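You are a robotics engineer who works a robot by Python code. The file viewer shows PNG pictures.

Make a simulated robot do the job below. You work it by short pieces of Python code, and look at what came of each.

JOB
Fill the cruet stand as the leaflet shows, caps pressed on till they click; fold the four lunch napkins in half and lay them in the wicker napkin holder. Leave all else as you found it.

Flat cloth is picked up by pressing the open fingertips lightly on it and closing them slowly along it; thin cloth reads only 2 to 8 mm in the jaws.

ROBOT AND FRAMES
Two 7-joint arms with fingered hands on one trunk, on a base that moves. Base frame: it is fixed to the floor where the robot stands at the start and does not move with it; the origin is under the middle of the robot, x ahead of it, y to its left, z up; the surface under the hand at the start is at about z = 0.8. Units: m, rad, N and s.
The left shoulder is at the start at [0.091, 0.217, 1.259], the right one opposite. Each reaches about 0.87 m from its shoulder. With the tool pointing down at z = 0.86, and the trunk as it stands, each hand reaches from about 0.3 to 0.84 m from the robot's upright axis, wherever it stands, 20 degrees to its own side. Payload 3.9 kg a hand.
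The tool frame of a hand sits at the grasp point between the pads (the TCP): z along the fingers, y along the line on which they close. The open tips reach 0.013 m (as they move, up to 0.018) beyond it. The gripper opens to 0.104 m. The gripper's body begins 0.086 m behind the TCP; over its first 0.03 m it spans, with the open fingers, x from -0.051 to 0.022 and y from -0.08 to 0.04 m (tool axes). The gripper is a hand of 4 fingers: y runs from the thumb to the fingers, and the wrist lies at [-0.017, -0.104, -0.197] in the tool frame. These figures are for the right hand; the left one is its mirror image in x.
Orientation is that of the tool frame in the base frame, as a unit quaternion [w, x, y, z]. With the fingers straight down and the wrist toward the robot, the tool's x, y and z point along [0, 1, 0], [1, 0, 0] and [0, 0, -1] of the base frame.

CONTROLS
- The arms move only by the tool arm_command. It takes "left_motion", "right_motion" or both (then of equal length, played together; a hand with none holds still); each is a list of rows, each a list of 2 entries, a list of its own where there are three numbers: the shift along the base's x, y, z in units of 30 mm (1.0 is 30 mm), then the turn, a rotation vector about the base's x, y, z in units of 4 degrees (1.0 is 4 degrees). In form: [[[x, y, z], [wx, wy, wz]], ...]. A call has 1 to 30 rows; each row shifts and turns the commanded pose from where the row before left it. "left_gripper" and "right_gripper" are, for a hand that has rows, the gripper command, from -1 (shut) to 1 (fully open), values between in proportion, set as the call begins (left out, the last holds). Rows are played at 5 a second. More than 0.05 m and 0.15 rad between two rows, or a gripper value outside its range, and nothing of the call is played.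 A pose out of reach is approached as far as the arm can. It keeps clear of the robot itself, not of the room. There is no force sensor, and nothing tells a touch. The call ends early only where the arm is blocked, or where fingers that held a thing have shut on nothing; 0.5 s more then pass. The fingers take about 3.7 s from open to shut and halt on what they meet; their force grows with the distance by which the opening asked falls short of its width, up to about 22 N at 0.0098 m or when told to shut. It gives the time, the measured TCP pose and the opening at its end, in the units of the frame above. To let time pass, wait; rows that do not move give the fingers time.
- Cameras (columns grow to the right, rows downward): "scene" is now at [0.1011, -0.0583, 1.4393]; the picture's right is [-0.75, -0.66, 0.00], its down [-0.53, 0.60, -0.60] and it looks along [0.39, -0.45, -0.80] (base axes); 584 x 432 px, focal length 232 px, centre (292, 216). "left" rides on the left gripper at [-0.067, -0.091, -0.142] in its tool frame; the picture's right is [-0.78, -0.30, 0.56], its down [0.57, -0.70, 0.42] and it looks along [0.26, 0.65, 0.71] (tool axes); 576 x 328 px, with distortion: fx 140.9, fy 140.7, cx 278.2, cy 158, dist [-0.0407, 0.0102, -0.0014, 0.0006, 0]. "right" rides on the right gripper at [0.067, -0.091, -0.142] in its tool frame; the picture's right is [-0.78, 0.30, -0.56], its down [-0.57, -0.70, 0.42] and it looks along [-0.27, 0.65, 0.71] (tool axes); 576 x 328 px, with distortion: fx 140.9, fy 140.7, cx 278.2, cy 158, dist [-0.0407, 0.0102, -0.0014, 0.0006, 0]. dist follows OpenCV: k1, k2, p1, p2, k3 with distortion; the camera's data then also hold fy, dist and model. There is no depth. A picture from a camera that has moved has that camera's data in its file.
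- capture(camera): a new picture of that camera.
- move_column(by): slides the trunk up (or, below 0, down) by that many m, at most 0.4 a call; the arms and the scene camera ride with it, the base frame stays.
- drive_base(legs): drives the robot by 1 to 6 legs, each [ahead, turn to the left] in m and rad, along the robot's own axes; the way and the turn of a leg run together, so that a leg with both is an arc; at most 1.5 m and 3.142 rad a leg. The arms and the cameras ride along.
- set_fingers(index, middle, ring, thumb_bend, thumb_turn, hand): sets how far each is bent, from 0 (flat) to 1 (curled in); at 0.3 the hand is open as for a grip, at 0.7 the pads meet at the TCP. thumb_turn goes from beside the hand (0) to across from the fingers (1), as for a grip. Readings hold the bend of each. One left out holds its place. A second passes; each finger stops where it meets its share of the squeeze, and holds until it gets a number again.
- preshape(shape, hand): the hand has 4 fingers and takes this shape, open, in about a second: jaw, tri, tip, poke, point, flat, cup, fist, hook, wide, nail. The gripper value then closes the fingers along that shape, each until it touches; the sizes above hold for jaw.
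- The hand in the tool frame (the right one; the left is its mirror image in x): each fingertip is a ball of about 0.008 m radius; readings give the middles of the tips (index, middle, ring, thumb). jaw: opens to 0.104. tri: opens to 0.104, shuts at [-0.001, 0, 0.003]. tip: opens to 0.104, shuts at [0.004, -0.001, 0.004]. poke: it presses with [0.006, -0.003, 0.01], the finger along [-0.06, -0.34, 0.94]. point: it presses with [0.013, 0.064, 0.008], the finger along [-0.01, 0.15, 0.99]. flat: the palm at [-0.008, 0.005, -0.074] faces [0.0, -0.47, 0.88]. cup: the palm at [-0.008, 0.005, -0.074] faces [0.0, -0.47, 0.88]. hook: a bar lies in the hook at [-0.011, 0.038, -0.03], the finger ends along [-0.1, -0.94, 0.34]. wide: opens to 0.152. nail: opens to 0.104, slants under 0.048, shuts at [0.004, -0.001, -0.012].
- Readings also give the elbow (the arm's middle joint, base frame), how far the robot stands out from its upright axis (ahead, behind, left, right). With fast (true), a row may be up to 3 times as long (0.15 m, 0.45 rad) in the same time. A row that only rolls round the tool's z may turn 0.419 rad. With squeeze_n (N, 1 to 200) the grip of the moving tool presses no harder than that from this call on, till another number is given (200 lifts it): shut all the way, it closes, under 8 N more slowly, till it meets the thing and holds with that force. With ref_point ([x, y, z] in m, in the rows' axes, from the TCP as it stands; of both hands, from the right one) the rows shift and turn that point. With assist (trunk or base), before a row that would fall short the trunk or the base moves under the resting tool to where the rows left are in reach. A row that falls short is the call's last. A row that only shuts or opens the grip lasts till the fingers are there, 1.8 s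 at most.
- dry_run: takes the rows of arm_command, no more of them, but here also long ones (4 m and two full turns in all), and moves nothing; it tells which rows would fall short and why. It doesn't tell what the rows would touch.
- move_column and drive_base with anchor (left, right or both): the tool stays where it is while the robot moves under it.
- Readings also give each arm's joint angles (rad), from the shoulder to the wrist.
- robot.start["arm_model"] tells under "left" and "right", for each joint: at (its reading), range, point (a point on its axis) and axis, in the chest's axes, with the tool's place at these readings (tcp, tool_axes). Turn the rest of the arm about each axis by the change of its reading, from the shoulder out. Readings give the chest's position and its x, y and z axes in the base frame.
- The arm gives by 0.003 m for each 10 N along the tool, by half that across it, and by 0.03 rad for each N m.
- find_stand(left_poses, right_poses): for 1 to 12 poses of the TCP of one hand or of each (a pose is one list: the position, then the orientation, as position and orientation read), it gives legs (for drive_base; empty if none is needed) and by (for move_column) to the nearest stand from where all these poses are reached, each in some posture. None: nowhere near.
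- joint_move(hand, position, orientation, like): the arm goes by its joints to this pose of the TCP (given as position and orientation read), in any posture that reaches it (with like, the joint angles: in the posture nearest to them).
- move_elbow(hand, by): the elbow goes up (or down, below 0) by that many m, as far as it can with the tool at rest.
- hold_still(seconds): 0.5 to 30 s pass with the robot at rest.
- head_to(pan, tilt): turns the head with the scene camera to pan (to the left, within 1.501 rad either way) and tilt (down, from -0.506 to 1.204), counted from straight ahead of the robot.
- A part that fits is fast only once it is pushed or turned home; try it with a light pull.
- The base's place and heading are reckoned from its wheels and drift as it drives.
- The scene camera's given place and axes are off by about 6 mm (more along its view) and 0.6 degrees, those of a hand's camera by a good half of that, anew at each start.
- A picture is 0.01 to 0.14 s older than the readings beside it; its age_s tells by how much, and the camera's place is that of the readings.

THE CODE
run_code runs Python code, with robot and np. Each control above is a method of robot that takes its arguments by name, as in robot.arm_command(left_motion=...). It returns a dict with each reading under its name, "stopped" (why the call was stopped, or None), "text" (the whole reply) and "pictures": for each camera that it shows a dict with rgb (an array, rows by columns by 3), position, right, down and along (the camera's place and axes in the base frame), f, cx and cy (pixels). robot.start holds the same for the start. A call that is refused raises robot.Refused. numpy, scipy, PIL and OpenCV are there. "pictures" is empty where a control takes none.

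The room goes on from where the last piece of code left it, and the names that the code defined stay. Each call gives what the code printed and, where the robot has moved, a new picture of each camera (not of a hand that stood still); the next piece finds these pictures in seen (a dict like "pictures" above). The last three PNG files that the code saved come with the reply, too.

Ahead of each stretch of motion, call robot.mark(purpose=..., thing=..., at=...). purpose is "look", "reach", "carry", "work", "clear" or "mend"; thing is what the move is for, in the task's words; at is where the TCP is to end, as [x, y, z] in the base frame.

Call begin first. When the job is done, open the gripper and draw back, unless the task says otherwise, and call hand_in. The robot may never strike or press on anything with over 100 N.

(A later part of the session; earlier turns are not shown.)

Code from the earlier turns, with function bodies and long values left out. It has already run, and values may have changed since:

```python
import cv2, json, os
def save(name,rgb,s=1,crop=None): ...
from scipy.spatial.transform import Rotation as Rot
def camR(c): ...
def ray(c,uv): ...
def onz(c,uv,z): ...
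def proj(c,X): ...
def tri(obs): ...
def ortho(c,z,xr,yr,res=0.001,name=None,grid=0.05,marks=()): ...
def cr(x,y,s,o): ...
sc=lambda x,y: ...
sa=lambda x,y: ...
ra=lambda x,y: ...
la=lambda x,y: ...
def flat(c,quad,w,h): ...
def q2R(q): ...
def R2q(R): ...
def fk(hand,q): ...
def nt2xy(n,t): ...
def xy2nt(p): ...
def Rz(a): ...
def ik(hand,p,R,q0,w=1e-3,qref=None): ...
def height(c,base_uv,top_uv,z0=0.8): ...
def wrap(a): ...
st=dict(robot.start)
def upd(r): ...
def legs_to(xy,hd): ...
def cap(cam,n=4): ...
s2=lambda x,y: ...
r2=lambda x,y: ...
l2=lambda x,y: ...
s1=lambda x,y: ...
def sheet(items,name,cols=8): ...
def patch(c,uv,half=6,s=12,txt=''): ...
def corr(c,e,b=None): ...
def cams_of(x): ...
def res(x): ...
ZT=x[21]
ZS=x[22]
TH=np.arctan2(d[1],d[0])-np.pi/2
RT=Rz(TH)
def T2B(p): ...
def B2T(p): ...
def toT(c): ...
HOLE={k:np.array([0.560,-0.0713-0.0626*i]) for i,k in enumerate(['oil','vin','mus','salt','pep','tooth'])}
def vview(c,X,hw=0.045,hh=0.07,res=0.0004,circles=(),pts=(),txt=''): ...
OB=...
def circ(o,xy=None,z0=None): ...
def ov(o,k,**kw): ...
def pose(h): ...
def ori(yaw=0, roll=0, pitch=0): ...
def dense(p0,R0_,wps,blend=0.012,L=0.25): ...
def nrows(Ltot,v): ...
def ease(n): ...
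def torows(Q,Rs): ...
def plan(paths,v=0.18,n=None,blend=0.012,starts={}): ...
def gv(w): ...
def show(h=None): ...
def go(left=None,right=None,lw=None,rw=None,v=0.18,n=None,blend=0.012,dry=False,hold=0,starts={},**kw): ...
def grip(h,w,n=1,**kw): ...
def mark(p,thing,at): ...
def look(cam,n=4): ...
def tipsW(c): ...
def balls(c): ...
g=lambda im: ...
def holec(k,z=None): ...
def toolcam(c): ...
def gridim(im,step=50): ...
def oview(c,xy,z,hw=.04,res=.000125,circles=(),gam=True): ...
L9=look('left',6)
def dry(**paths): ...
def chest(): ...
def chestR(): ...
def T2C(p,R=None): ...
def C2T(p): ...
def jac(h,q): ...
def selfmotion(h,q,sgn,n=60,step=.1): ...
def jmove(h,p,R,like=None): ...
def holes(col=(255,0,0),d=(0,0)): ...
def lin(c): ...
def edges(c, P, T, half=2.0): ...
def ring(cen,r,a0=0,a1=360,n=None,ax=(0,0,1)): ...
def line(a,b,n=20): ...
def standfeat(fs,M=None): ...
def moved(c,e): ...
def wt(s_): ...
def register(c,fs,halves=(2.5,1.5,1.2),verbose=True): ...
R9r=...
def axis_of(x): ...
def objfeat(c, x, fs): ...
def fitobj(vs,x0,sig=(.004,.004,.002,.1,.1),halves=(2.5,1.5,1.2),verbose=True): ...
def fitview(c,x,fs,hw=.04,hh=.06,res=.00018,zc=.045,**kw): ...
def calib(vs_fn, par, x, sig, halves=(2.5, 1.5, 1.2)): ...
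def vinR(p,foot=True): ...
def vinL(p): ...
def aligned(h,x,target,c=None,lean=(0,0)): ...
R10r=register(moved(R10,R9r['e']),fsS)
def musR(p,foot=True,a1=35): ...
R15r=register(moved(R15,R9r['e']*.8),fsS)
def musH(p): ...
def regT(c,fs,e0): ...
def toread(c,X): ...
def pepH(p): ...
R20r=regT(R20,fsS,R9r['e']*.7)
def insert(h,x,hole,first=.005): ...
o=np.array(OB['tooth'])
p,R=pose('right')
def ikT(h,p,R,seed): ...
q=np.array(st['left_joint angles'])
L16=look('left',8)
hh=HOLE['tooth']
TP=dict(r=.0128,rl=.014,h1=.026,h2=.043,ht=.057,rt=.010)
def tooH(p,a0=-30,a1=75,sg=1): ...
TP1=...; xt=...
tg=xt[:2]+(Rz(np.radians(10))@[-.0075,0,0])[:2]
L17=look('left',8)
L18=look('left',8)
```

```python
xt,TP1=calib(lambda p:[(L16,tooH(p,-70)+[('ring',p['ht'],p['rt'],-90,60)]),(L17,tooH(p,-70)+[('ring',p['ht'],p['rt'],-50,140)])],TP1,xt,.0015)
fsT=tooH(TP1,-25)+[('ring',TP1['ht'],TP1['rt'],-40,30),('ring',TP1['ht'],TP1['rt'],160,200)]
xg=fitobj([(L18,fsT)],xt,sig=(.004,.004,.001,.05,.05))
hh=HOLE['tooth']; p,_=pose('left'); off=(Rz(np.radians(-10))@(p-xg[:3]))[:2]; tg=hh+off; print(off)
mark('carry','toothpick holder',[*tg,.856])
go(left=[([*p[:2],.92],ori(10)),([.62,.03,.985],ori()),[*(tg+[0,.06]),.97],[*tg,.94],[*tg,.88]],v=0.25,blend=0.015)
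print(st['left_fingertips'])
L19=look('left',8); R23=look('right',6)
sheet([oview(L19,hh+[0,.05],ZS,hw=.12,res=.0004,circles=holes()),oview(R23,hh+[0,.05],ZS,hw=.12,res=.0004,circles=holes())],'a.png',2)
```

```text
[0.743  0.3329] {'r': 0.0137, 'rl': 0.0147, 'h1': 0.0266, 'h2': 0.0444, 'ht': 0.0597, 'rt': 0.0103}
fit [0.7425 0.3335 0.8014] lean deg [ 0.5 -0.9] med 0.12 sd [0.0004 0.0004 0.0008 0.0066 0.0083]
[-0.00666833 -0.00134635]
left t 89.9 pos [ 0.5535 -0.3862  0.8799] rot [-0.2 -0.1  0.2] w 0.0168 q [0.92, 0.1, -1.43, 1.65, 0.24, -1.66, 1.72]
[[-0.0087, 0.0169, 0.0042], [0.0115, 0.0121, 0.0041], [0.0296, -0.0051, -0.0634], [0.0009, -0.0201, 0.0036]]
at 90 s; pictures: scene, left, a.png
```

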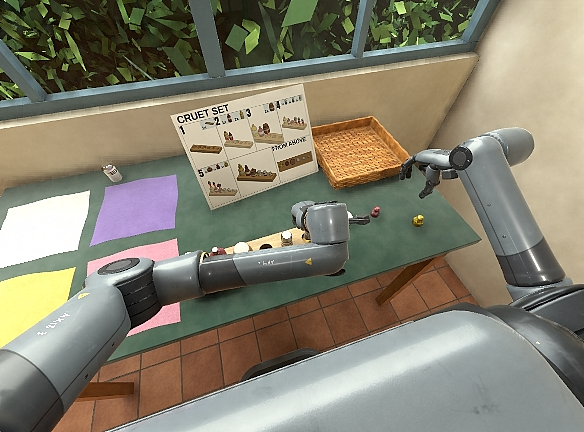

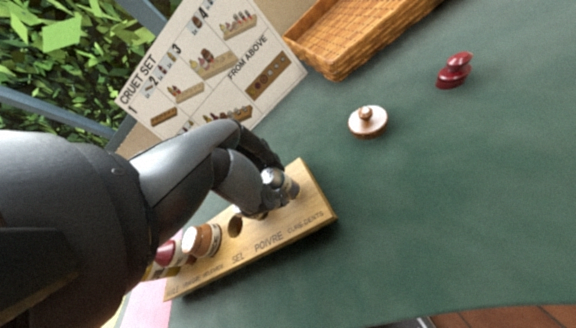

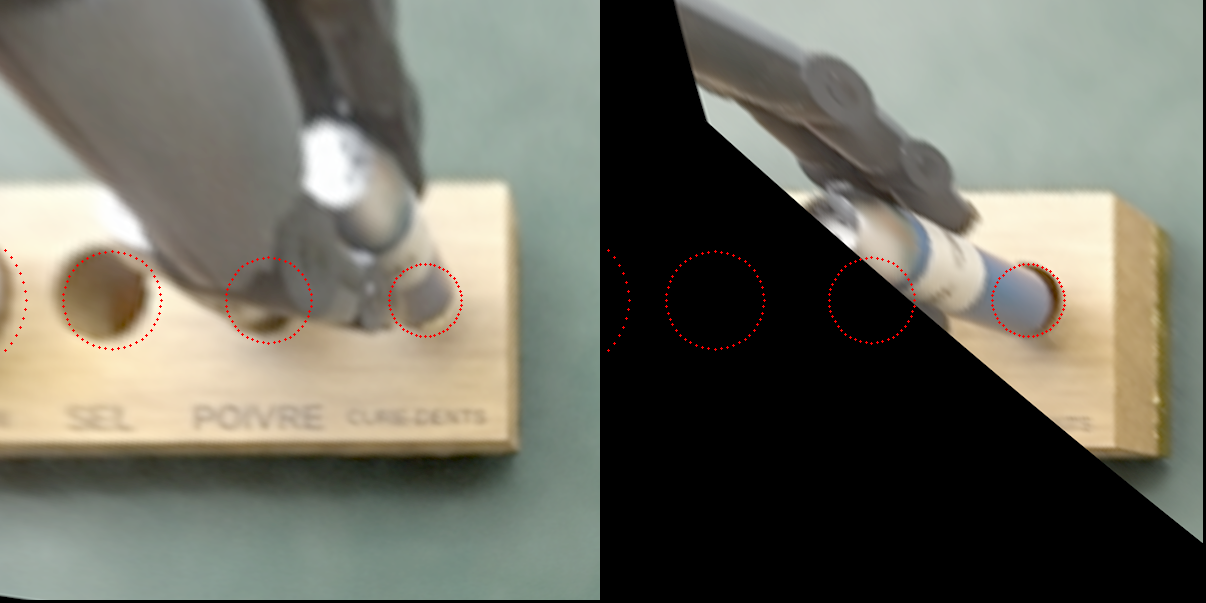

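```python
L19r=regT(L19,[('salt',40,300),('nf',-.06,-.41),('nb',-.395,-.415),'tr',('tooth',190,280),('tl',.505,.53)],np.array([-.003,-.003,0,0,0,0])); print(L19r['e'].round(4))
R23r=regT(R23,[('nf',-.405,-.417),('nb',-.365,-.415),'tr',('tooth',220,350)],np.zeros(6))
fsT2=[('ring',TP1['h1'],TP1['rl'],-70,70),('ring',TP1['h2'],TP1['rl'],-70,70),('ring',0,TP1['r'],-80,80),('sil',.003,TP1['r'],.022,TP1['r'],-1),('sil',.003,TP1['r'],.022,TP1['r'],1)]
xa=fitobj([(L19r,fsT)],[*(hh+[-.002,-.003]),.839,0,0],sig=(.004,.004,.001,.05,.05))
x19=fitobj([(L19r,fsT),(R23r,fsT2)],xa,sig=(.004,.004,.003,.05,.05)); print(hh)
sheet([fitview(L19r,x19,fsT,circles=holec('tooth'),zc=.02,hw=.04,hh=.045,res=.00015),fitview(R23r,x19,fsT2,circles=holec('tooth'),zc=.02,hw=.04,hh=.045,res=.00015)],'a.png',2)
sheet([oview(c,hh+[0,.05],ZS,hw=.1,res=.0004,circles=holes()) for c in(L19r,R23r)],'b.png',2)
```

```text
reg [-0.0001 -0.0002 -0.0032  0.0054 -0.0058 -0.0016] n 94 med px 0.1
[-0.0031 -0.0032 -0.0032  0.0054 -0.0058 -0.0016]
reg [ 0.0001 -0.0023 -0.0006  0.004   0.0011 -0.0011] n 54 med px 0.1
fit [ 0.5576 -0.3867  0.8385] lean deg [-0.1 -2.3] med 0.11 sd [0.0005 0.0003 0.0008 0.007  0.006 ]
fit [ 0.557  -0.3876  0.841 ] lean deg [-1.  -2.2] med 0.2 sd [0.0002 0.0002 0.0003 0.0042 0.0038]
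[ 0.56       -0.38470063]
at 90 s; pictures: a.png, b.png
```

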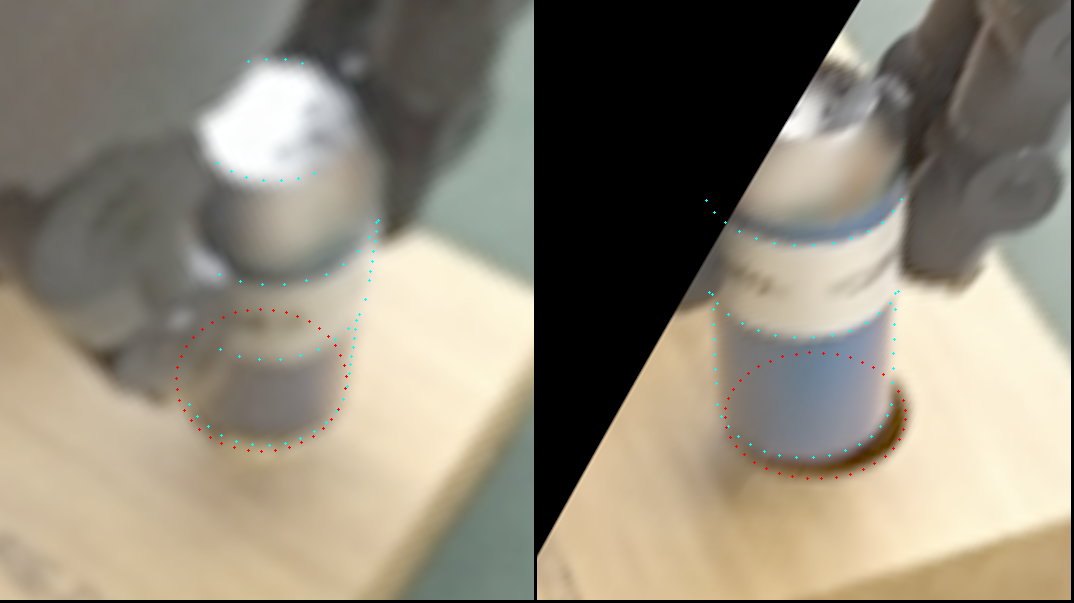

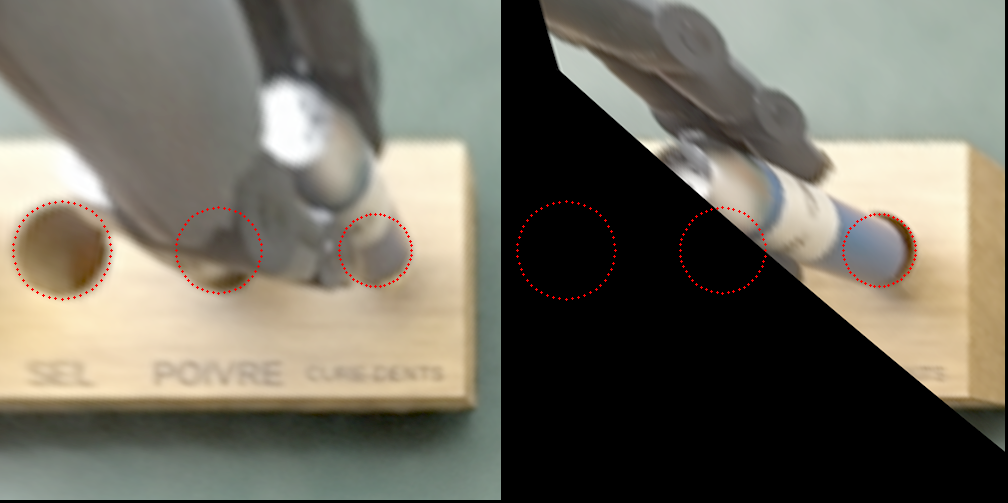

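```python
xx=np.r_[.5572,-.3872,.840,np.radians(-.7),np.radians(-1.8)]
go(left=[aligned('left',xx,[*hh,.8365],L19r)],n=3)
L20=look('left',8); R24=look('right',6)
L20r=regT(L20,[('salt',40,300),('nf',-.06,-.41),('nb',-.395,-.415),'tr',('tl',.505,.53)],L19r['e'])
R24r=regT(R24,[('nf',-.405,-.417),('nb',-.365,-.415),'tr',('tooth',220,350)],R23r['e'])
fitobj([(L20r,fsT)],[*hh,.8365,0,0],sig=(.004,.004,.001,.05,.05))
x20=fitobj([(L20r,fsT),(R24r,fsT2)],[*hh,.8365,0,0],sig=(.004,.004,.003,.05,.05)); print(hh)
sheet([fitview(L20r,x20,fsT,circles=holec('tooth'),zc=.02,hw=.04,hh=.045,res=.00015),fitview(R24r,x20,fsT2,circles=holec('tooth'),zc=.02,hw=.04,hh=.045,res=.00015)],'a.png',2)
```

```text
left t 90.8 pos [ 0.5573 -0.3825  0.876 ] rot [-1.7  0.5  0.1] w 0.0168 q [0.9, 0.13, -1.42, 1.66, 0.24, -1.62, 1.72]
reg [-0.0006  0.0001 -0.      0.     -0.0016 -0.0007] n 84 med px 0.1
reg [-0.0002 -0.0009 -0.0003  0.0019 -0.0005  0.0002] n 54 med px 0.0
fit [ 0.5607 -0.3843  0.8347] lean deg [ 0.3 -0.5] med 0.11 sd [0.0005 0.0004 0.0011 0.0073 0.0091]
fit [ 0.5598 -0.3848  0.837 ] lean deg [-0.4 -0.5] med 0.16 sd [0.0002 0.0003 0.0003 0.0048 0.0042]
[ 0.56       -0.38470063]
at 91 s; pictures: scene, left, a.png
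```

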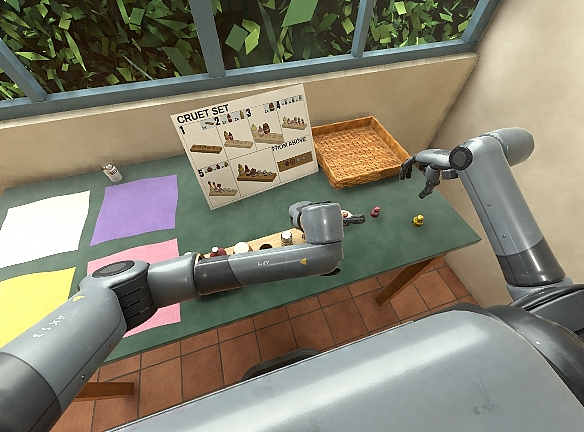

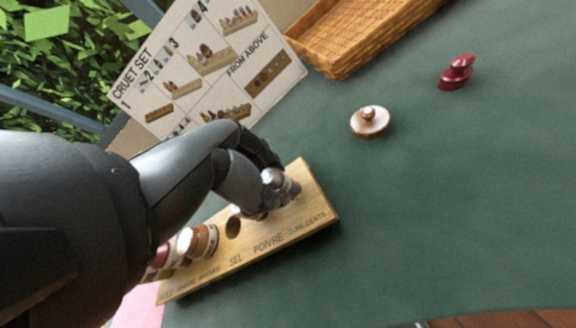

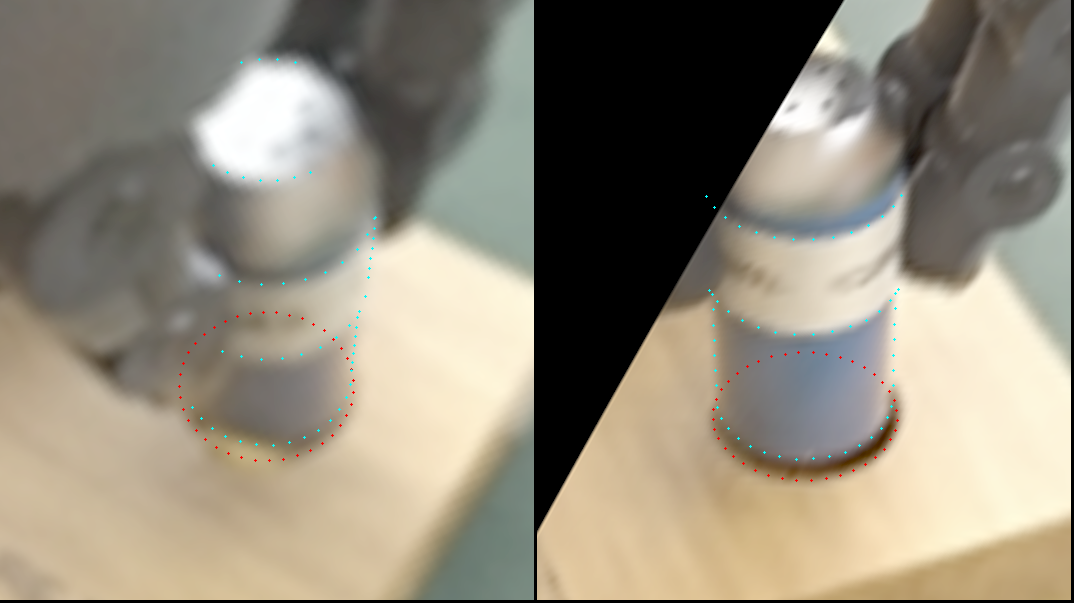

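```python
xx=x20.copy(); xx[0]-=.0003; xx[2]=.836
ok=insert('left',xx,hh)
L21=look('left',6); R25=look('right',4)
sheet([g(vview(c,[*hh,.855],hw=.04,hh=.045,res=.0002)) for c in(L21,R25)],'a.png',2)
```

```text
left t 91.8 pos [ 0.5568 -0.3821  0.8682] rot [-1.8  0.4  0.2] w 0.016 q [0.89, 0.13, -1.43, 1.65, 0.23, -1.61, 1.73]
short by 0.0004
left t 92.6 pos [ 0.5573 -0.382   0.852 ] rot [-1.8  0.6  0.2] w 0.016 q [0.87, 0.12, -1.45, 1.61, 0.22, -1.57, 1.74]
short by -0.0005
at 93 s; pictures: scene, left, a.png
```

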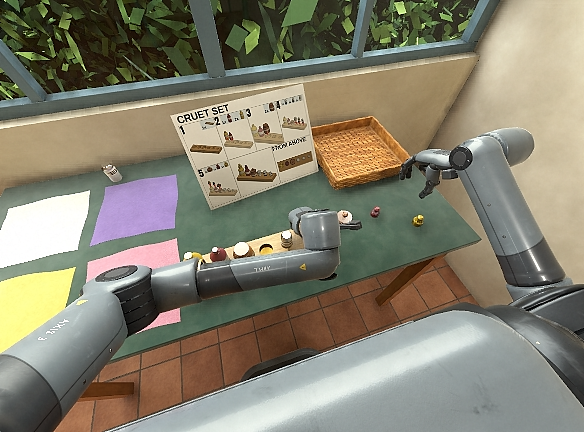

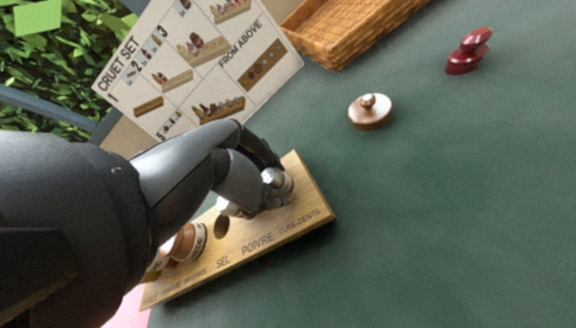

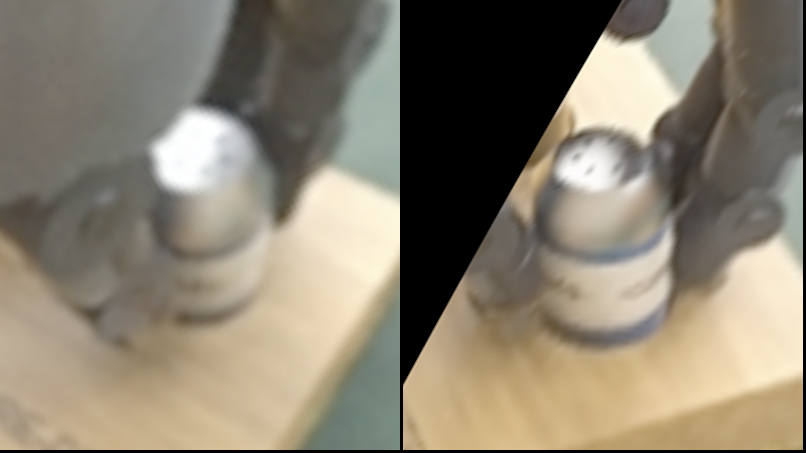

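```python
p,R=pose('left')
mark('clear','toothpick holder',[p[0],p[1],.96])
go(left=[(p+[0,0,-.001],R)],n=2)
grip('left',0.06)
mark('reach','salt shaker',[*OB['salt'],.85])
go(left=[([p[0],p[1],.955],ori()),[.62,-.12,.985],([.79,.20,.97],ori(5))],v=0.26,blend=.018)
L22=look('left',8); S9=look('scene')
def wallv(c,n,tr=(-.1,.5),zr=(.76,1.2),res=.001):
    ts=np.arange(tr[1],tr[0],-res); zs=np.arange(zr[1],zr[0],-res)
    X=np.stack([np.full((len(zs),len(ts)),n),ts[None]+0*zs[:,None],zs[:,None]+0*ts[None]],-1); uv=proj(c,X).astype(np.float32)
    im=cv2.remap(c['rgb'],uv[...,0],uv[...,1],cv2.INTER_CUBIC)
    for z in np.arange(.8,1.2,.05): cv2.putText(im,'- %.2f'%z,(0,int((zr[1]-z)/res)+4),0,.4,(255,255,0),1)
    return im
sheet([wallv(c,1.145,tr=(-.1,.3)) for c in(S9,L18,R9r)],'a.png',3)
ortho(S9,ZT,(0.4,1.2),(-0.95,0.62),0.00125,'b.png',0.1);
```

```text
left t 93.3 pos [ 0.5576 -0.3824  0.8521] rot [-1.8  0.4  0.1] w 0.016 q [0.88, 0.12, -1.46, 1.61, 0.22, -1.57, 1.75]
left t 94.9 w 0.0608 [[-0.0099, 0.0376, 0.0041], [0.0107, 0.0382, 0.0048], [0.0297, -0.0067, -0.0543], [-0.0001, -0.039, 0.0035]]
left t 98.9 pos [0.7906 0.2002 0.9694] rot [-0.1  0.1  4.5] w 0.0608 q [0.64, 1.3, -0.76, 1.62, 1.01, -0.9, 0.68]
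at 99 s; pictures: scene, left, a.png, b.png
```

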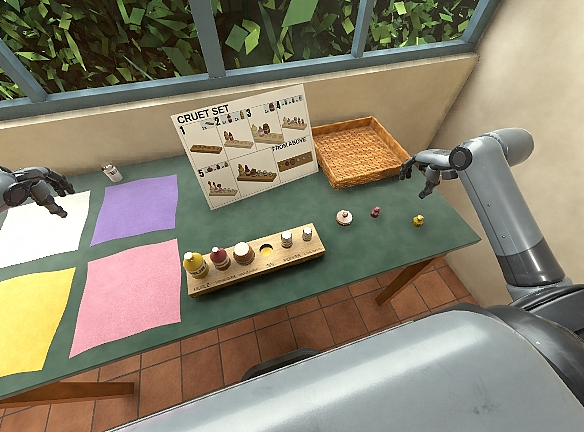

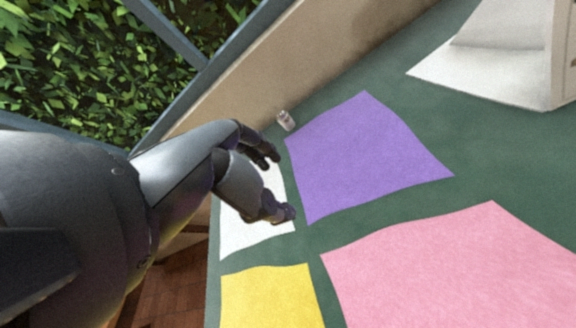

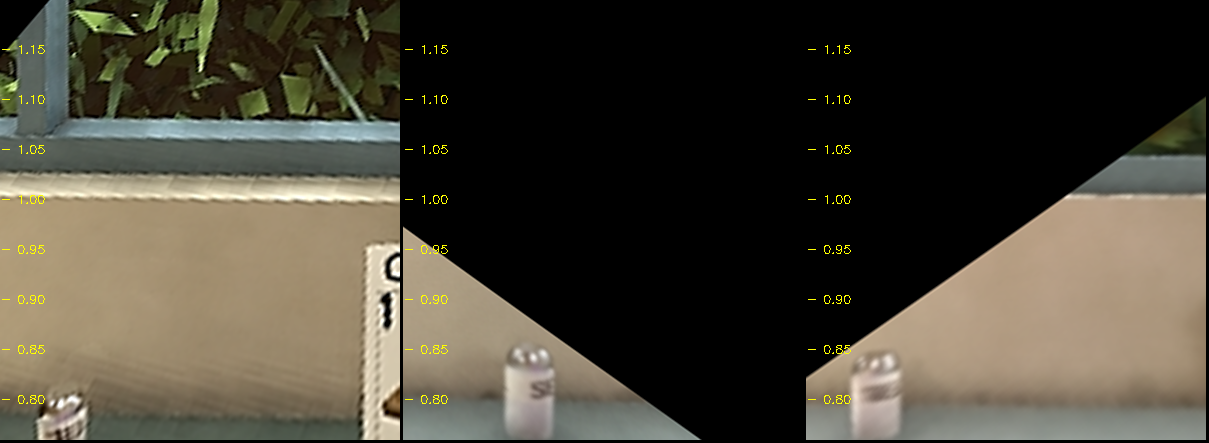

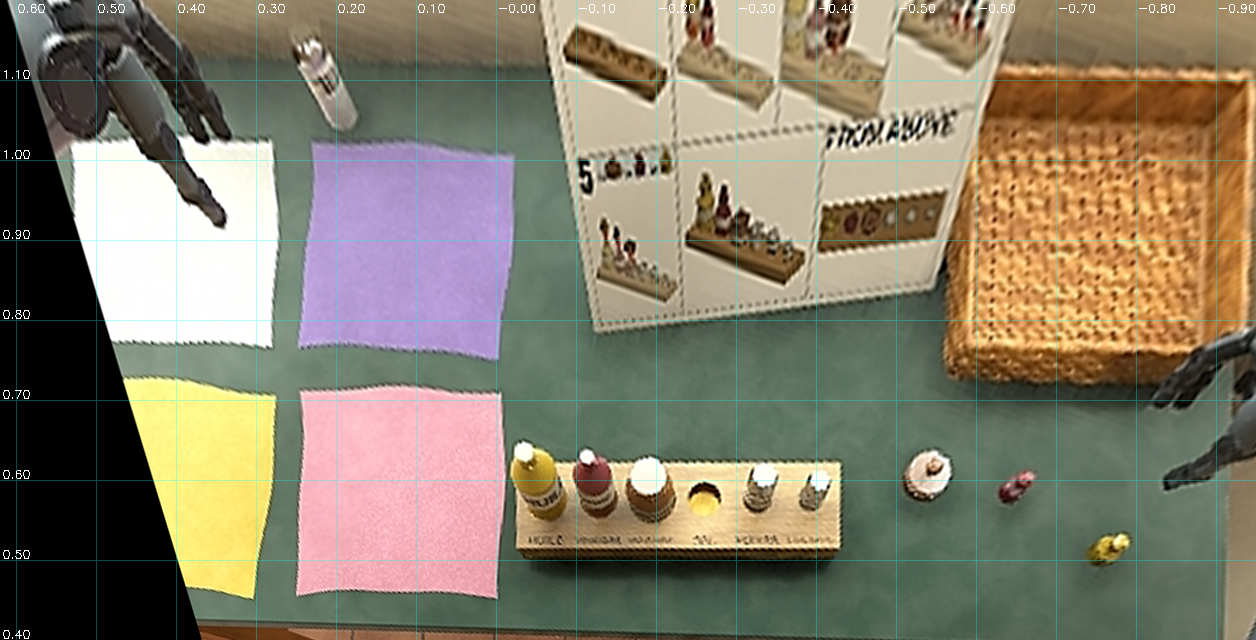

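```python
b0=list(st['robot x, y, heading'])
r=upd(robot.drive_base(legs=[[0.22,0]])); print(st['robot x, y, heading'],st['time']); show()
L23=look('left',8)
o=np.array(OB['salt'])
sheet([g(vview(L23,[*o,.87],hw=.09,hh=.09,res=.00025,circles=circ('salt'),pts=tipsW(L23)))],'a.png',1)
```

```text
[0.2554, -0.3051, -0.374] 101.0
left t 101.0 pos [1.0156 0.1905 0.9683] rot [0.  0.  4.6] w 0.0608 q [0.64, 1.3, -0.76, 1.62, 1.0, -0.9, 0.69]
right t 101.0 pos [ 0.7757 -0.71    0.9488] rot [ 0.2 -0.1 -0. ] w 0.0576 q [-0.26, 0.73, 0.41, 2.08, 0.88, -1.31, -0.04]
at 101 s; pictures: scene, right, left, a.png
```

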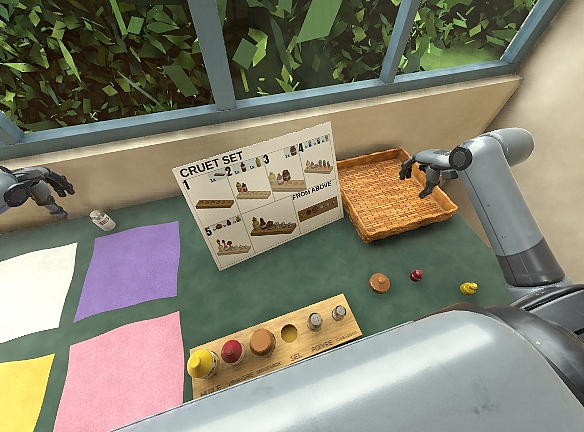

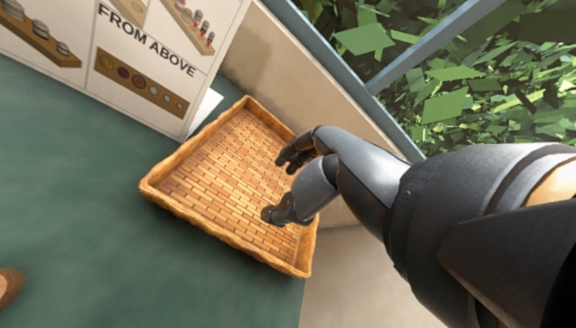

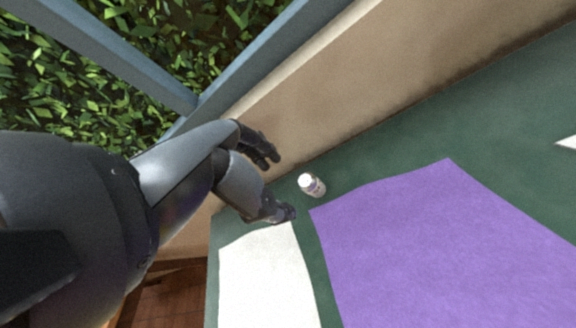

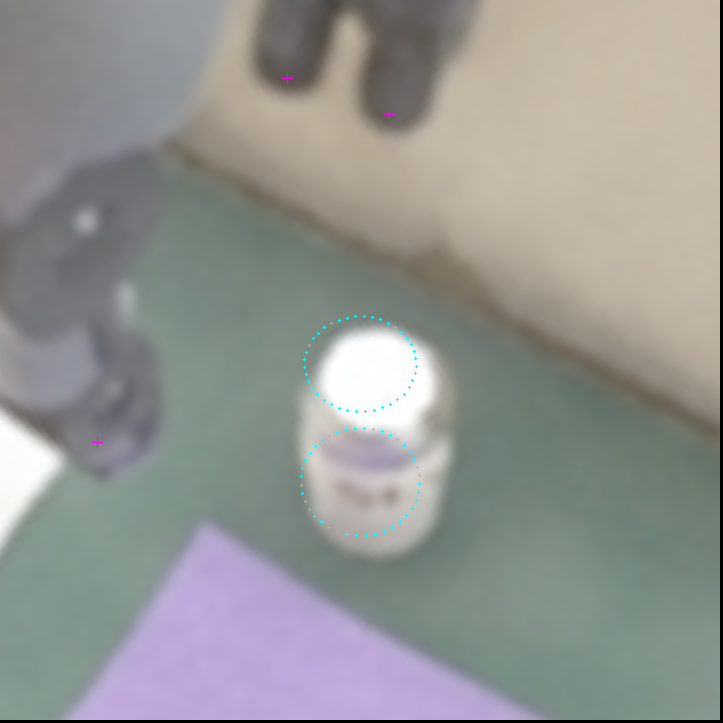

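```python
S10=look('scene'); R26=look('right',6)
SP=dict(r=.018,rl=.019,h1=.03,h2=.055,ht=.072,rt=.0135)
def salH(p): return [('ring',0,p['r'],-60,80),('sil',.003,p['r'],.025,p['r'],1),('sil',p['h1']+.002,p['rl'],p['h2']-.002,p['rl'],1),('ring',p['ht'],p['rt'],-30,40),('ring',p['ht'],p['rt'],140,200)]
xs,SP=calib(lambda p:[(L23,salH(p)+[('sil',.003,p['r'],.025,p['r'],-1),('sil',p['h1']+.002,p['rl'],p['h2']-.002,p['rl'],-1),('ring',p['ht'],p['rt'],190,270)])],SP,[1.0546,.185,ZT,0,0],np.array([.003,.003,.0005,.001,.001,.001,.003,.001]))
tg=xs[:2]+(Rz(np.radians(8))@[-.0075,0,0])[:2]
go(left=[([*tg,.91],ori(8)),[*tg,.851]],lw=0.058,v=0.14)
L24=look('left',8)
grip('left',0,squeeze_n=12); L25=look('left',8); show('left')
sheet([fitview(c,xs,salH(SP),zc=.035,hh=.05,hw=.035,res=.00015) for c in(L23,L24,L25)],'b.png',3)
```

```text
[1.0563 0.1859] {'r': 0.0193, 'rl': 0.0202, 'h1': 0.03, 'h2': 0.055, 'ht': 0.0675, 'rt': 0.0144}
left t 102.8 pos [1.0472 0.1842 0.8515] rot [0.2 0.1 7.9] w 0.0568 q [0.65, 1.0, -0.86, 1.27, 0.81, -0.75, 0.72]
left t 104.7 w 0.028 [[-0.0082, 0.0221, 0.0046], [0.0107, 0.02, 0.0043], [0.0304, -0.0071, -0.0581], [0.0, -0.0254, 0.0037]]
left t 104.7 pos [1.0474 0.1842 0.8519] rot [0.1 0.1 7.8] w 0.028 q [0.65, 1.0, -0.86, 1.27, 0.81, -0.75, 0.72]
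at 105 s; pictures: scene, left, b.png
```

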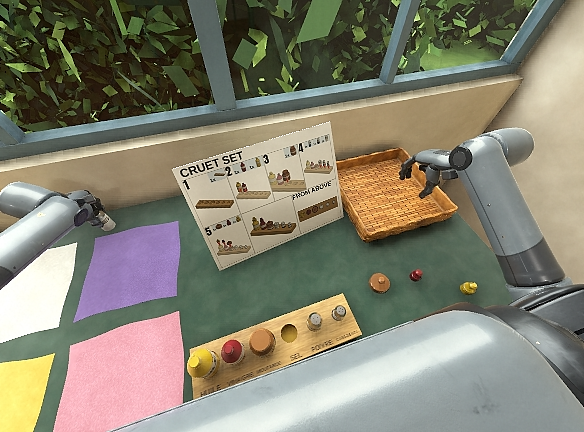

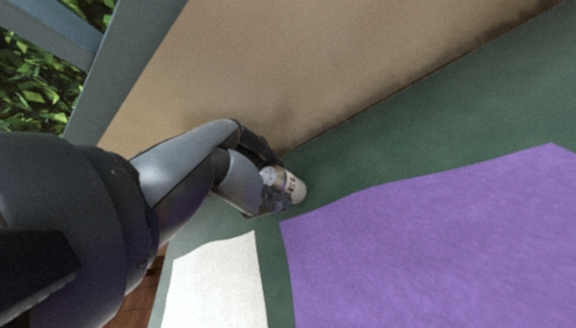

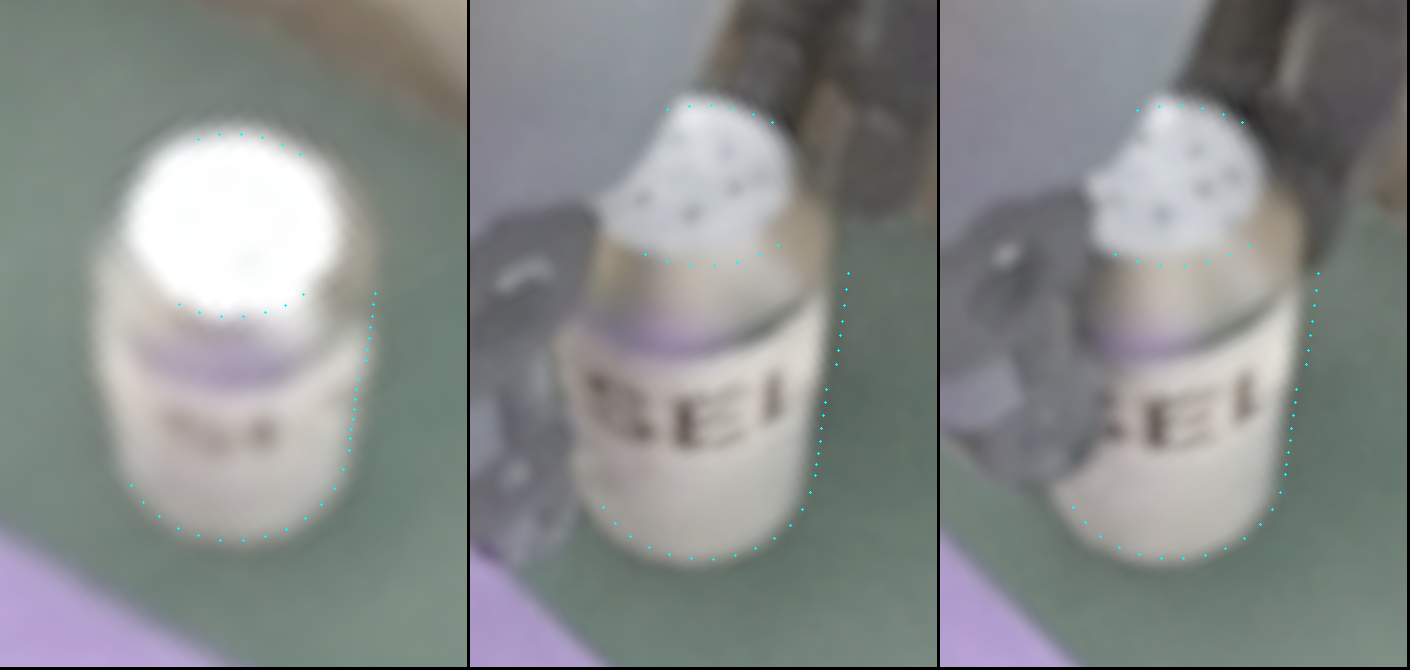

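```python
p,_=pose('left'); pg=p.copy()
mark('carry','salt shaker',[*HOLE['salt'],.865])
go(left=[([p[0]-.01,p[1],.90],ori(8)),([p[0]-.06,p[1]-.05,.96],ori(3))],v=0.2)
r=upd(robot.drive_base(legs=[[-0.22,0]])); print(b0,st['robot x, y, heading']); show()
S11=look('scene')
fsSc=['salt','nf','tr','tl',('nb',-.22,-.29)]
a=register(S9,fsSc); b=register(S11,fsSc,halves=(4,2.5,1.5))
for X_ in([.56,-.26,ZS],[.56,-.07,ZS]): print((toread(a,X_)-X_).round(4),(toread(b,X_)-X_).round(4))
sheet([ortho(c,ZS,(0.48,0.66),(-0.45,0.0),0.0005,grid=0.02) for c in(S9,S11)],'a.png',1)
```

```text
left t 106.2 pos [0.9879 0.1348 0.96  ] rot [0.  0.  3.2] w 0.0276 q [0.57, 1.3, -0.74, 1.8, 0.87, -0.95, 0.85]
[0.0476, -0.2233, -0.371] [0.0497, -0.2291, -0.379]
left t 108.3 pos [0.7659 0.1409 0.9611] rot [-0.2 -0.1  3.1] w 0.0276 q [0.56, 1.3, -0.74, 1.8, 0.87, -0.94, 0.85]
right t 108.3 pos [ 0.5505 -0.7035  0.9501] rot [ 0.3 -0.2 -0.1] w 0.0576 q [-0.26, 0.73, 0.41, 2.08, 0.88, -1.31, -0.04]
reg [-0.0002 -0.0014  0.0002  0.0002 -0.0004  0.0008] n 91 med px 0.09
reg [-0.0005  0.001  -0.0006  0.0005 -0.0013  0.0062] n 95 med px 0.1
[-0.0001  0.001  -0.0004] [-0.0005 -0.0033  0.0002]
[ 0.0001  0.001  -0.0004] [ 0.0007 -0.0033  0.0002]
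at 108 s; pictures: scene, right, left, a.png
```

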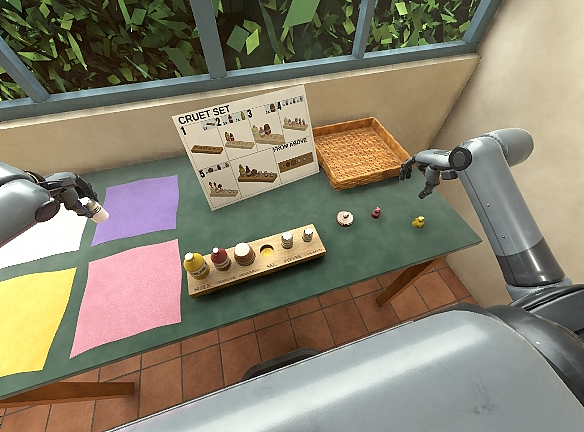

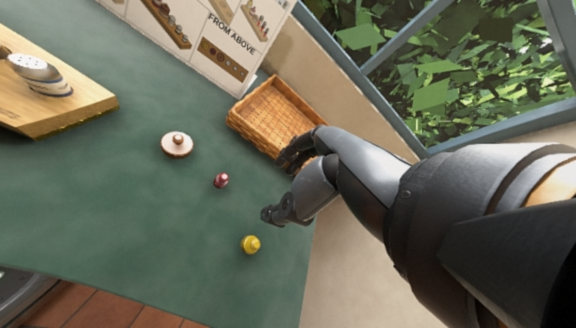

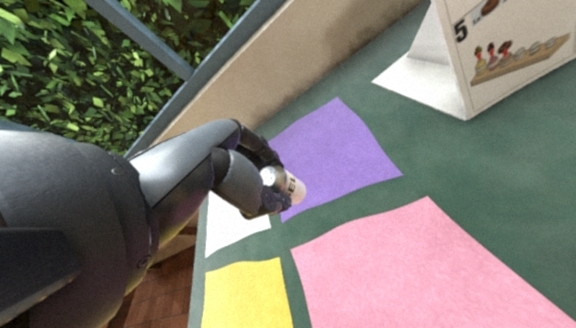

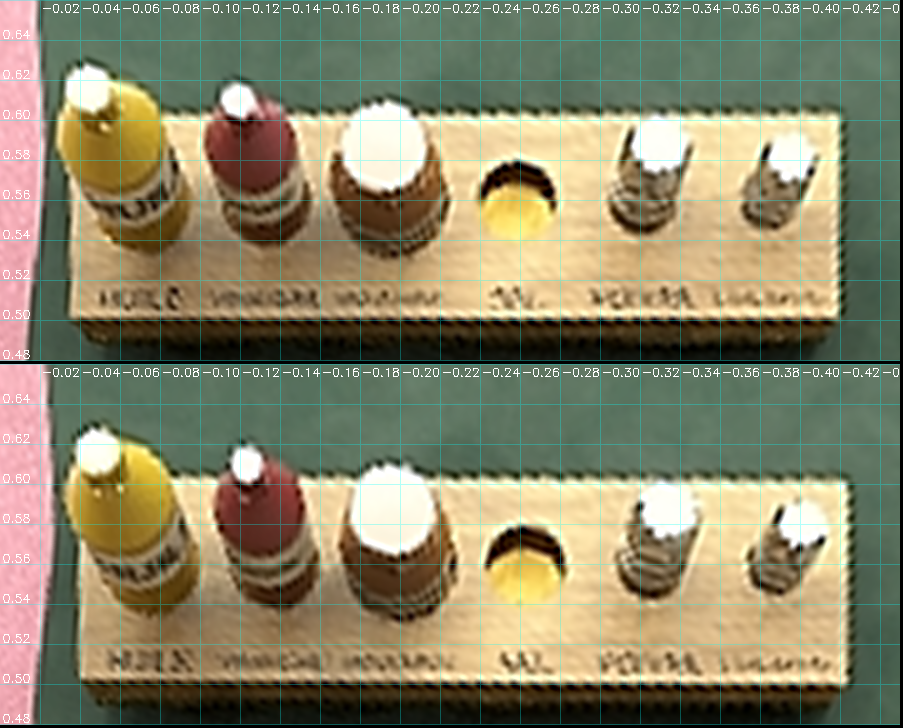

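```python
OFF=np.zeros(3)
def P2B(p): return RT@np.array(p,float)+OFF
def B2P(p): return RT.T@(np.array(p,float)-OFF)
def pose(h): return B2P(st[h+'_position']), RT.T@q2R(st[h+'_orientation']).as_matrix()
def toT(c):
    c=dict(c); c['position']=B2P(c['position'])
    for k in('right','down','along'): c[k]=B2T(c[k])
    return c
def mark(p,thing,at): robot.mark(purpose=p,thing=thing,at=[float(a) for a in P2B(at).round(4)])
def jmove(h,p,R,like=None):
    kw={} if like is None else dict(like=[float(a) for a in like])
    r=upd(robot.joint_move(hand=h,position=P2B(p).tolist(),orientation=R2q(Rot.from_matrix(RT@R)),**kw)); show(h); return r
def T2C(p,R=None):
    cp=np.array(st['chest position']);cR=chestR(); pc=cR.T@(P2B(p)-cp)
    return pc if R is None else (pc,cR.T@RT@R)
def C2T(p): return B2P(chestR()@p+np.array(st['chest position']))
def reframe(c,d,yaw):
    global RT,OFF,TH
    c=np.array([c[0],c[1],0.]); d=np.array([d[0],d[1],0.]); new=RT@Rz(-yaw); OFF=RT@c+OFF-new@(c+d); RT=new; TH=TH-yaw
def basepose():
    x_,y_,h_=st['robot x, y, heading']; return np.r_[B2P([x_,y_,0])[:2],wrap(h_-TH)]
reframe(S11['position'],b['e'][:2]-a['e'][:2],b['e'][5]-a['e'][5]); print(basepose())
SP.update(r=.0183,rl=.0188)
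def salH2(p): return salH(p)+[('ring',p['h2'],p['rl'],-10,70)]
xs2,SP=calib(lambda p:[(L24,salH2(p)+[('ring',0,p['r'],-80,-60),('ring',p['h2'],p['rl'],-60,-10)]),(L25,salH2(p))],SP,[1.055,.187,ZT,0,0],np.array([.003,.003,.0006,.001,.001,.003,.003,.001]))
xg=fitobj([(L25,salH2(SP))],xs2,sig=(.004,.004,.001,.05,.05))
hh=HOLE['salt']; off=(Rz(np.radians(-8))@(pg-xg[:3]))[:2]; tg=hh+off+[.002,.0015]; print(off)
go(left=[([.67,-.10,.975],ori()),[tg[0]+.03,tg[1],.965],[*tg,.945],[*tg,.8905]],v=0.22,blend=0.012)
print(st['left_fingertips'])
L26=look('left',8)
fsSL=[('nf',-.06,-.41),('nb',-.27,-.29),('nb',-.35,-.365),('nb',-.405,-.417),'tr',('tl',.505,.53),('salt',190,280)]
L26r=regT(L26,fsSL,np.array([-.003,-.002,-.002,0,0,0])); print(L26r['e'].round(4))
x26=fitobj([(L26r,salH2(SP))],[*hh,.838,0,0],sig=(.004,.004,.0015,.05,.05)); print(hh)
sheet([fitview(L26r,x26,salH2(SP),circles=holec('salt'),zc=.03,hw=.045,hh=.054,res=.00018),oview(L26r,hh+[0,-.04],ZS,hw=.15,res=.0005,circles=holes())[:600,:500]],'a.png',2)
```

```text
[ 0.12149579 -0.19850073 -0.04030099]
[1.0543 0.1871] {'r': 0.019, 'rl': 0.0198, 'h1': 0.03, 'h2': 0.056, 'ht': 0.0695, 'rt': 0.014}
fit [1.0542 0.187  0.801 ] lean deg [-0.1  0.1] med 0.1 sd [0.0003 0.0003 0.0007 0.0053 0.004 ]
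[-0.00715144 -0.00181626]
left t 111.9 pos [ 0.556  -0.2598  0.8901] rot [-0.1  0.1 -0.1] w 0.0276 q [0.76, 0.5, -1.38, 2.06, 0.18, -1.66, 1.64]
[[-0.0082, 0.0221, 0.0046], [0.0107, 0.02, 0.0043], [0.0298, -0.0053, -0.065], [-0.0006, -0.0252, 0.0032]]
reg [ 0.0015  0.0009  0.0009  0.0003  0.0078 -0.0026] n 109 med px 0.09
[-0.0015 -0.0011 -0.0011  0.0003  0.0078 -0.0026]
fit [ 0.5563 -0.2624  0.841 ] lean deg [0.6 1.5] med 0.12 sd [0.0004 0.0003 0.0009 0.0072 0.0052]
[ 0.56       -0.25941548]
at 112 s; pictures: scene, left, a.png
```

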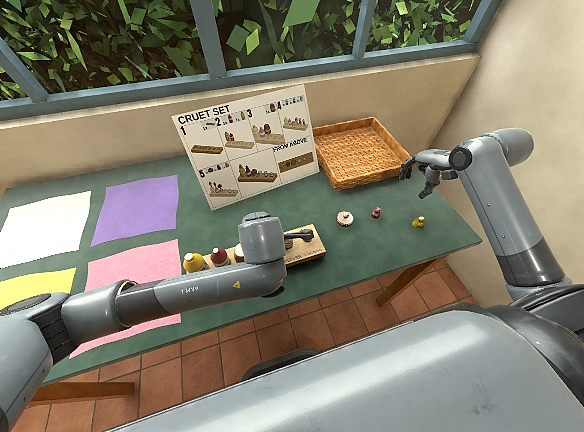

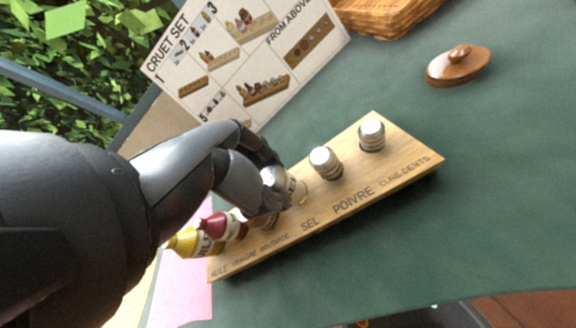

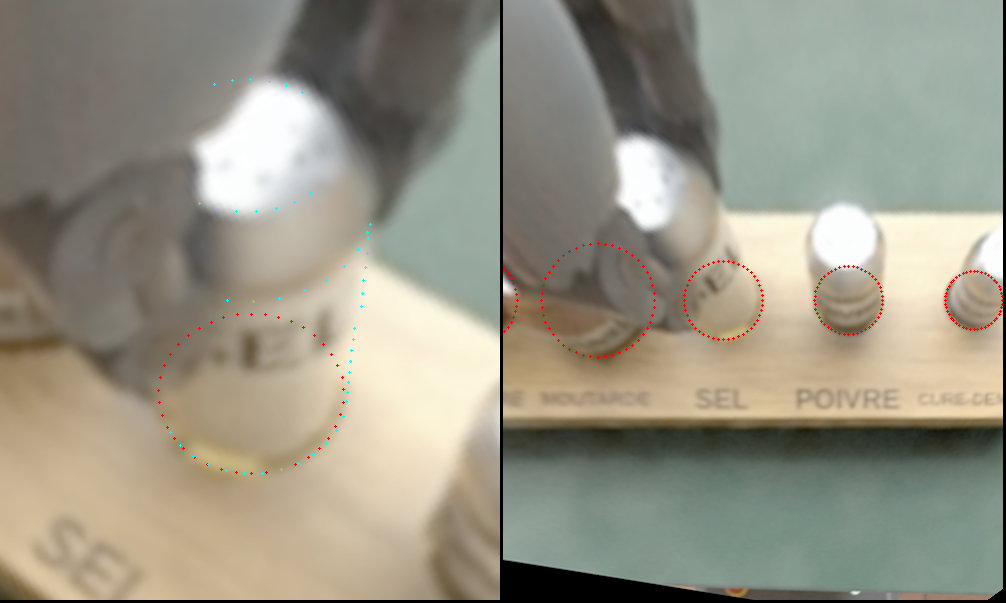

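```python
from scipy.ndimage import gaussian_filter
def samp(c,X):
    uv=proj(c,X).astype(np.float32)
    if 'gray' not in c: c['gray']=np.log(c['rgb'].astype(np.float32).mean(2)+10)
    return cv2.remap(c['gray'],uv[...,0],uv[...,1],cv2.INTER_CUBIC)
def strip(t0,t1):
    ns=np.arange(.505,.527,.0005); ts=np.arange(t0,t1,-.0005)
    return np.stack([ns[:,None]+0*ts[None],ts[None]+0*ns[:,None],np.full((len(ns),len(ts)),ZS)],-1)
def hp(a): return gaussian_filter(a,2.0)-gaussian_filter(a,10)
def textshift(c,ref,t0,t1):
    X=strip(t0,t1); A=hp(samp(ref,X)); best=None
    def cost(d):
        B=hp(samp(c,X+[d[0],d[1],0])); return -(A*B).sum()/np.sqrt((A*A).sum()*(B*B).sum())
    from scipy.optimize import minimize
    s_=minimize(cost,[0,0],method='Nelder-Mead',options=dict(initial_simplex=[[0,0],[.001,0],[0,.001]],xatol=5e-5)); return s_.x.round(4),round(-s_.fun,2)
L9r=register(L9,['vin','mus','salt','pep',('nf',-.1,-.3),('nb',-.12,-.3),('tl',.508,.53)])
for nm,c in(('L26r',L26r),('R20r',R20r),('L9r',L9r),('L20r',L20r),('R15r',R15r)):
    print(nm,[textshift(c,R10r,a_,b_) for a_,b_ in((-.1,-.225),(-.235,-.285),(-.29,-.353))])
def inhand(c,x):
    p,R=c['tool']; return R.T@(np.array(x[:3])-p),R.T@axis_of(x)
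def predict(cr_,ih):
    p,R=cr_['tool']; X=p+R@ih[0]; e=cr_['e']; X=X+e[:3]+np.cross(e[3:],X-cr_['position']); a=R@ih[1]; a=a+np.cross(e[3:],a); return np.r_[X,a[0]/a[2],a[1]/a[2]]
ih=inhand(L25,np.r_[xs2[:2],ZT,0,0]); print(predict(L26r,ih).round(4))
sheet([vview(toolcam(c),[0,0,-.018],hw=.04,hh=.05,res=.00015) for c in(L25,L26)],'a.png',2)
```

```text
reg [-0.0014  0.0018 -0.0016 -0.0018  0.0054 -0.0006] n 193 med px 0.1
L26r [(array([0.0001, 0.0014]), np.float64(0.8)), (array([0.0002, 0.0008]), np.float64(0.86)), (array([-0.0001,  0.0012]), np.float64(0.85))]
R20r [(array([-0.0001,  0.0006]), np.float64(0.89)), (array([-0.    , -0.0002]), np.float64(0.91)), (array([-0.0001,  0.0003]), np.float64(0.89))]
L9r [(array([0.0001, 0.0001]), np.float64(0.97)), (array([ 0.    , -0.0002]), np.float64(0.89)), (array([-0.0046, -0.0001]), np.float64(0.18))]
L20r [(array([-0.0001,  0.0008]), np.float64(0.8)), (array([0.0001, 0.0003]), np.float64(0.93)), (array([-0.0001,  0.0008]), np.float64(0.89))]
R15r [(array([-0.0001,  0.0002]), np.float64(0.92)), (array([ 0.    , -0.0001]), np.float64(0.94)), (array([-0.0002,  0.0005]), np.float64(0.95))]
[ 0.5604 -0.2593  0.8371  0.0074  0.0026]
at 112 s; pictures: a.png
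```

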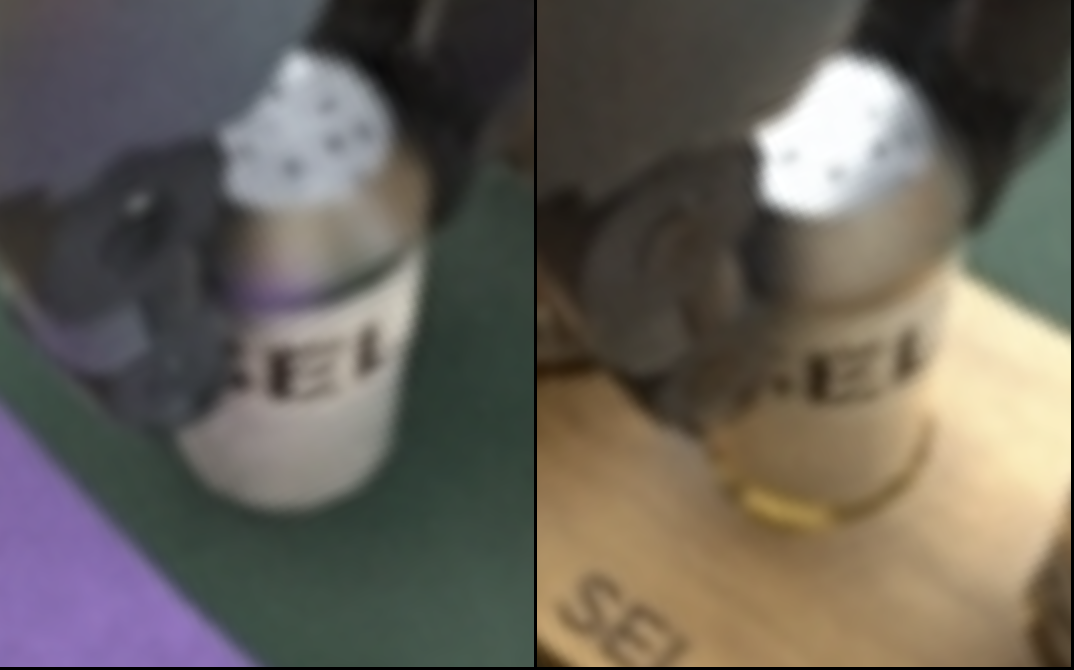

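```python
xx=np.r_[.5602,-.2579,.8375,np.radians(.3),np.radians(-2.2)]
go(left=[aligned('left',xx,[*hh,.8355],L26r)],n=3)
L27=look('left',10); L27r=regT(L27,fsSL[:-1],L26r['e']); print([textshift(L27r,R10r,a_,b_) for a_,b_ in((-.1,-.225),(-.235,-.285),(-.29,-.353))])
def stretch(im):
    im=im.astype(float); lo,hi=np.percentile(im,2),np.percentile(im,99); return np.clip((im-lo)/(hi-lo)*255,0,255).astype(np.uint8)
sheet([stretch(vview(L27r,[*hh,.84],hw=.03,hh=.03,res=.0001,circles=holec('salt'))),stretch(vview(L27r,[*hh,.84],hw=.03,hh=.03,res=.0001))],'a.png',2)
```

```text
left t 112.7 pos [ 0.5555 -0.26    0.8868] rot [-2.  -0.5 -0.2] w 0.0276 q [0.74, 0.52, -1.38, 2.08, 0.14, -1.62, 1.66]
reg [-0.0003  0.0002  0.0005  0.0007 -0.     -0.0002] n 100 med px 0.01
[(array([0.    , 0.0013]), np.float64(0.77)), (array([0.0002, 0.0007]), np.float64(0.85)), (array([-0.    ,  0.0011]), np.float64(0.85))]
at 113 s; pictures: scene, left, a.png
```

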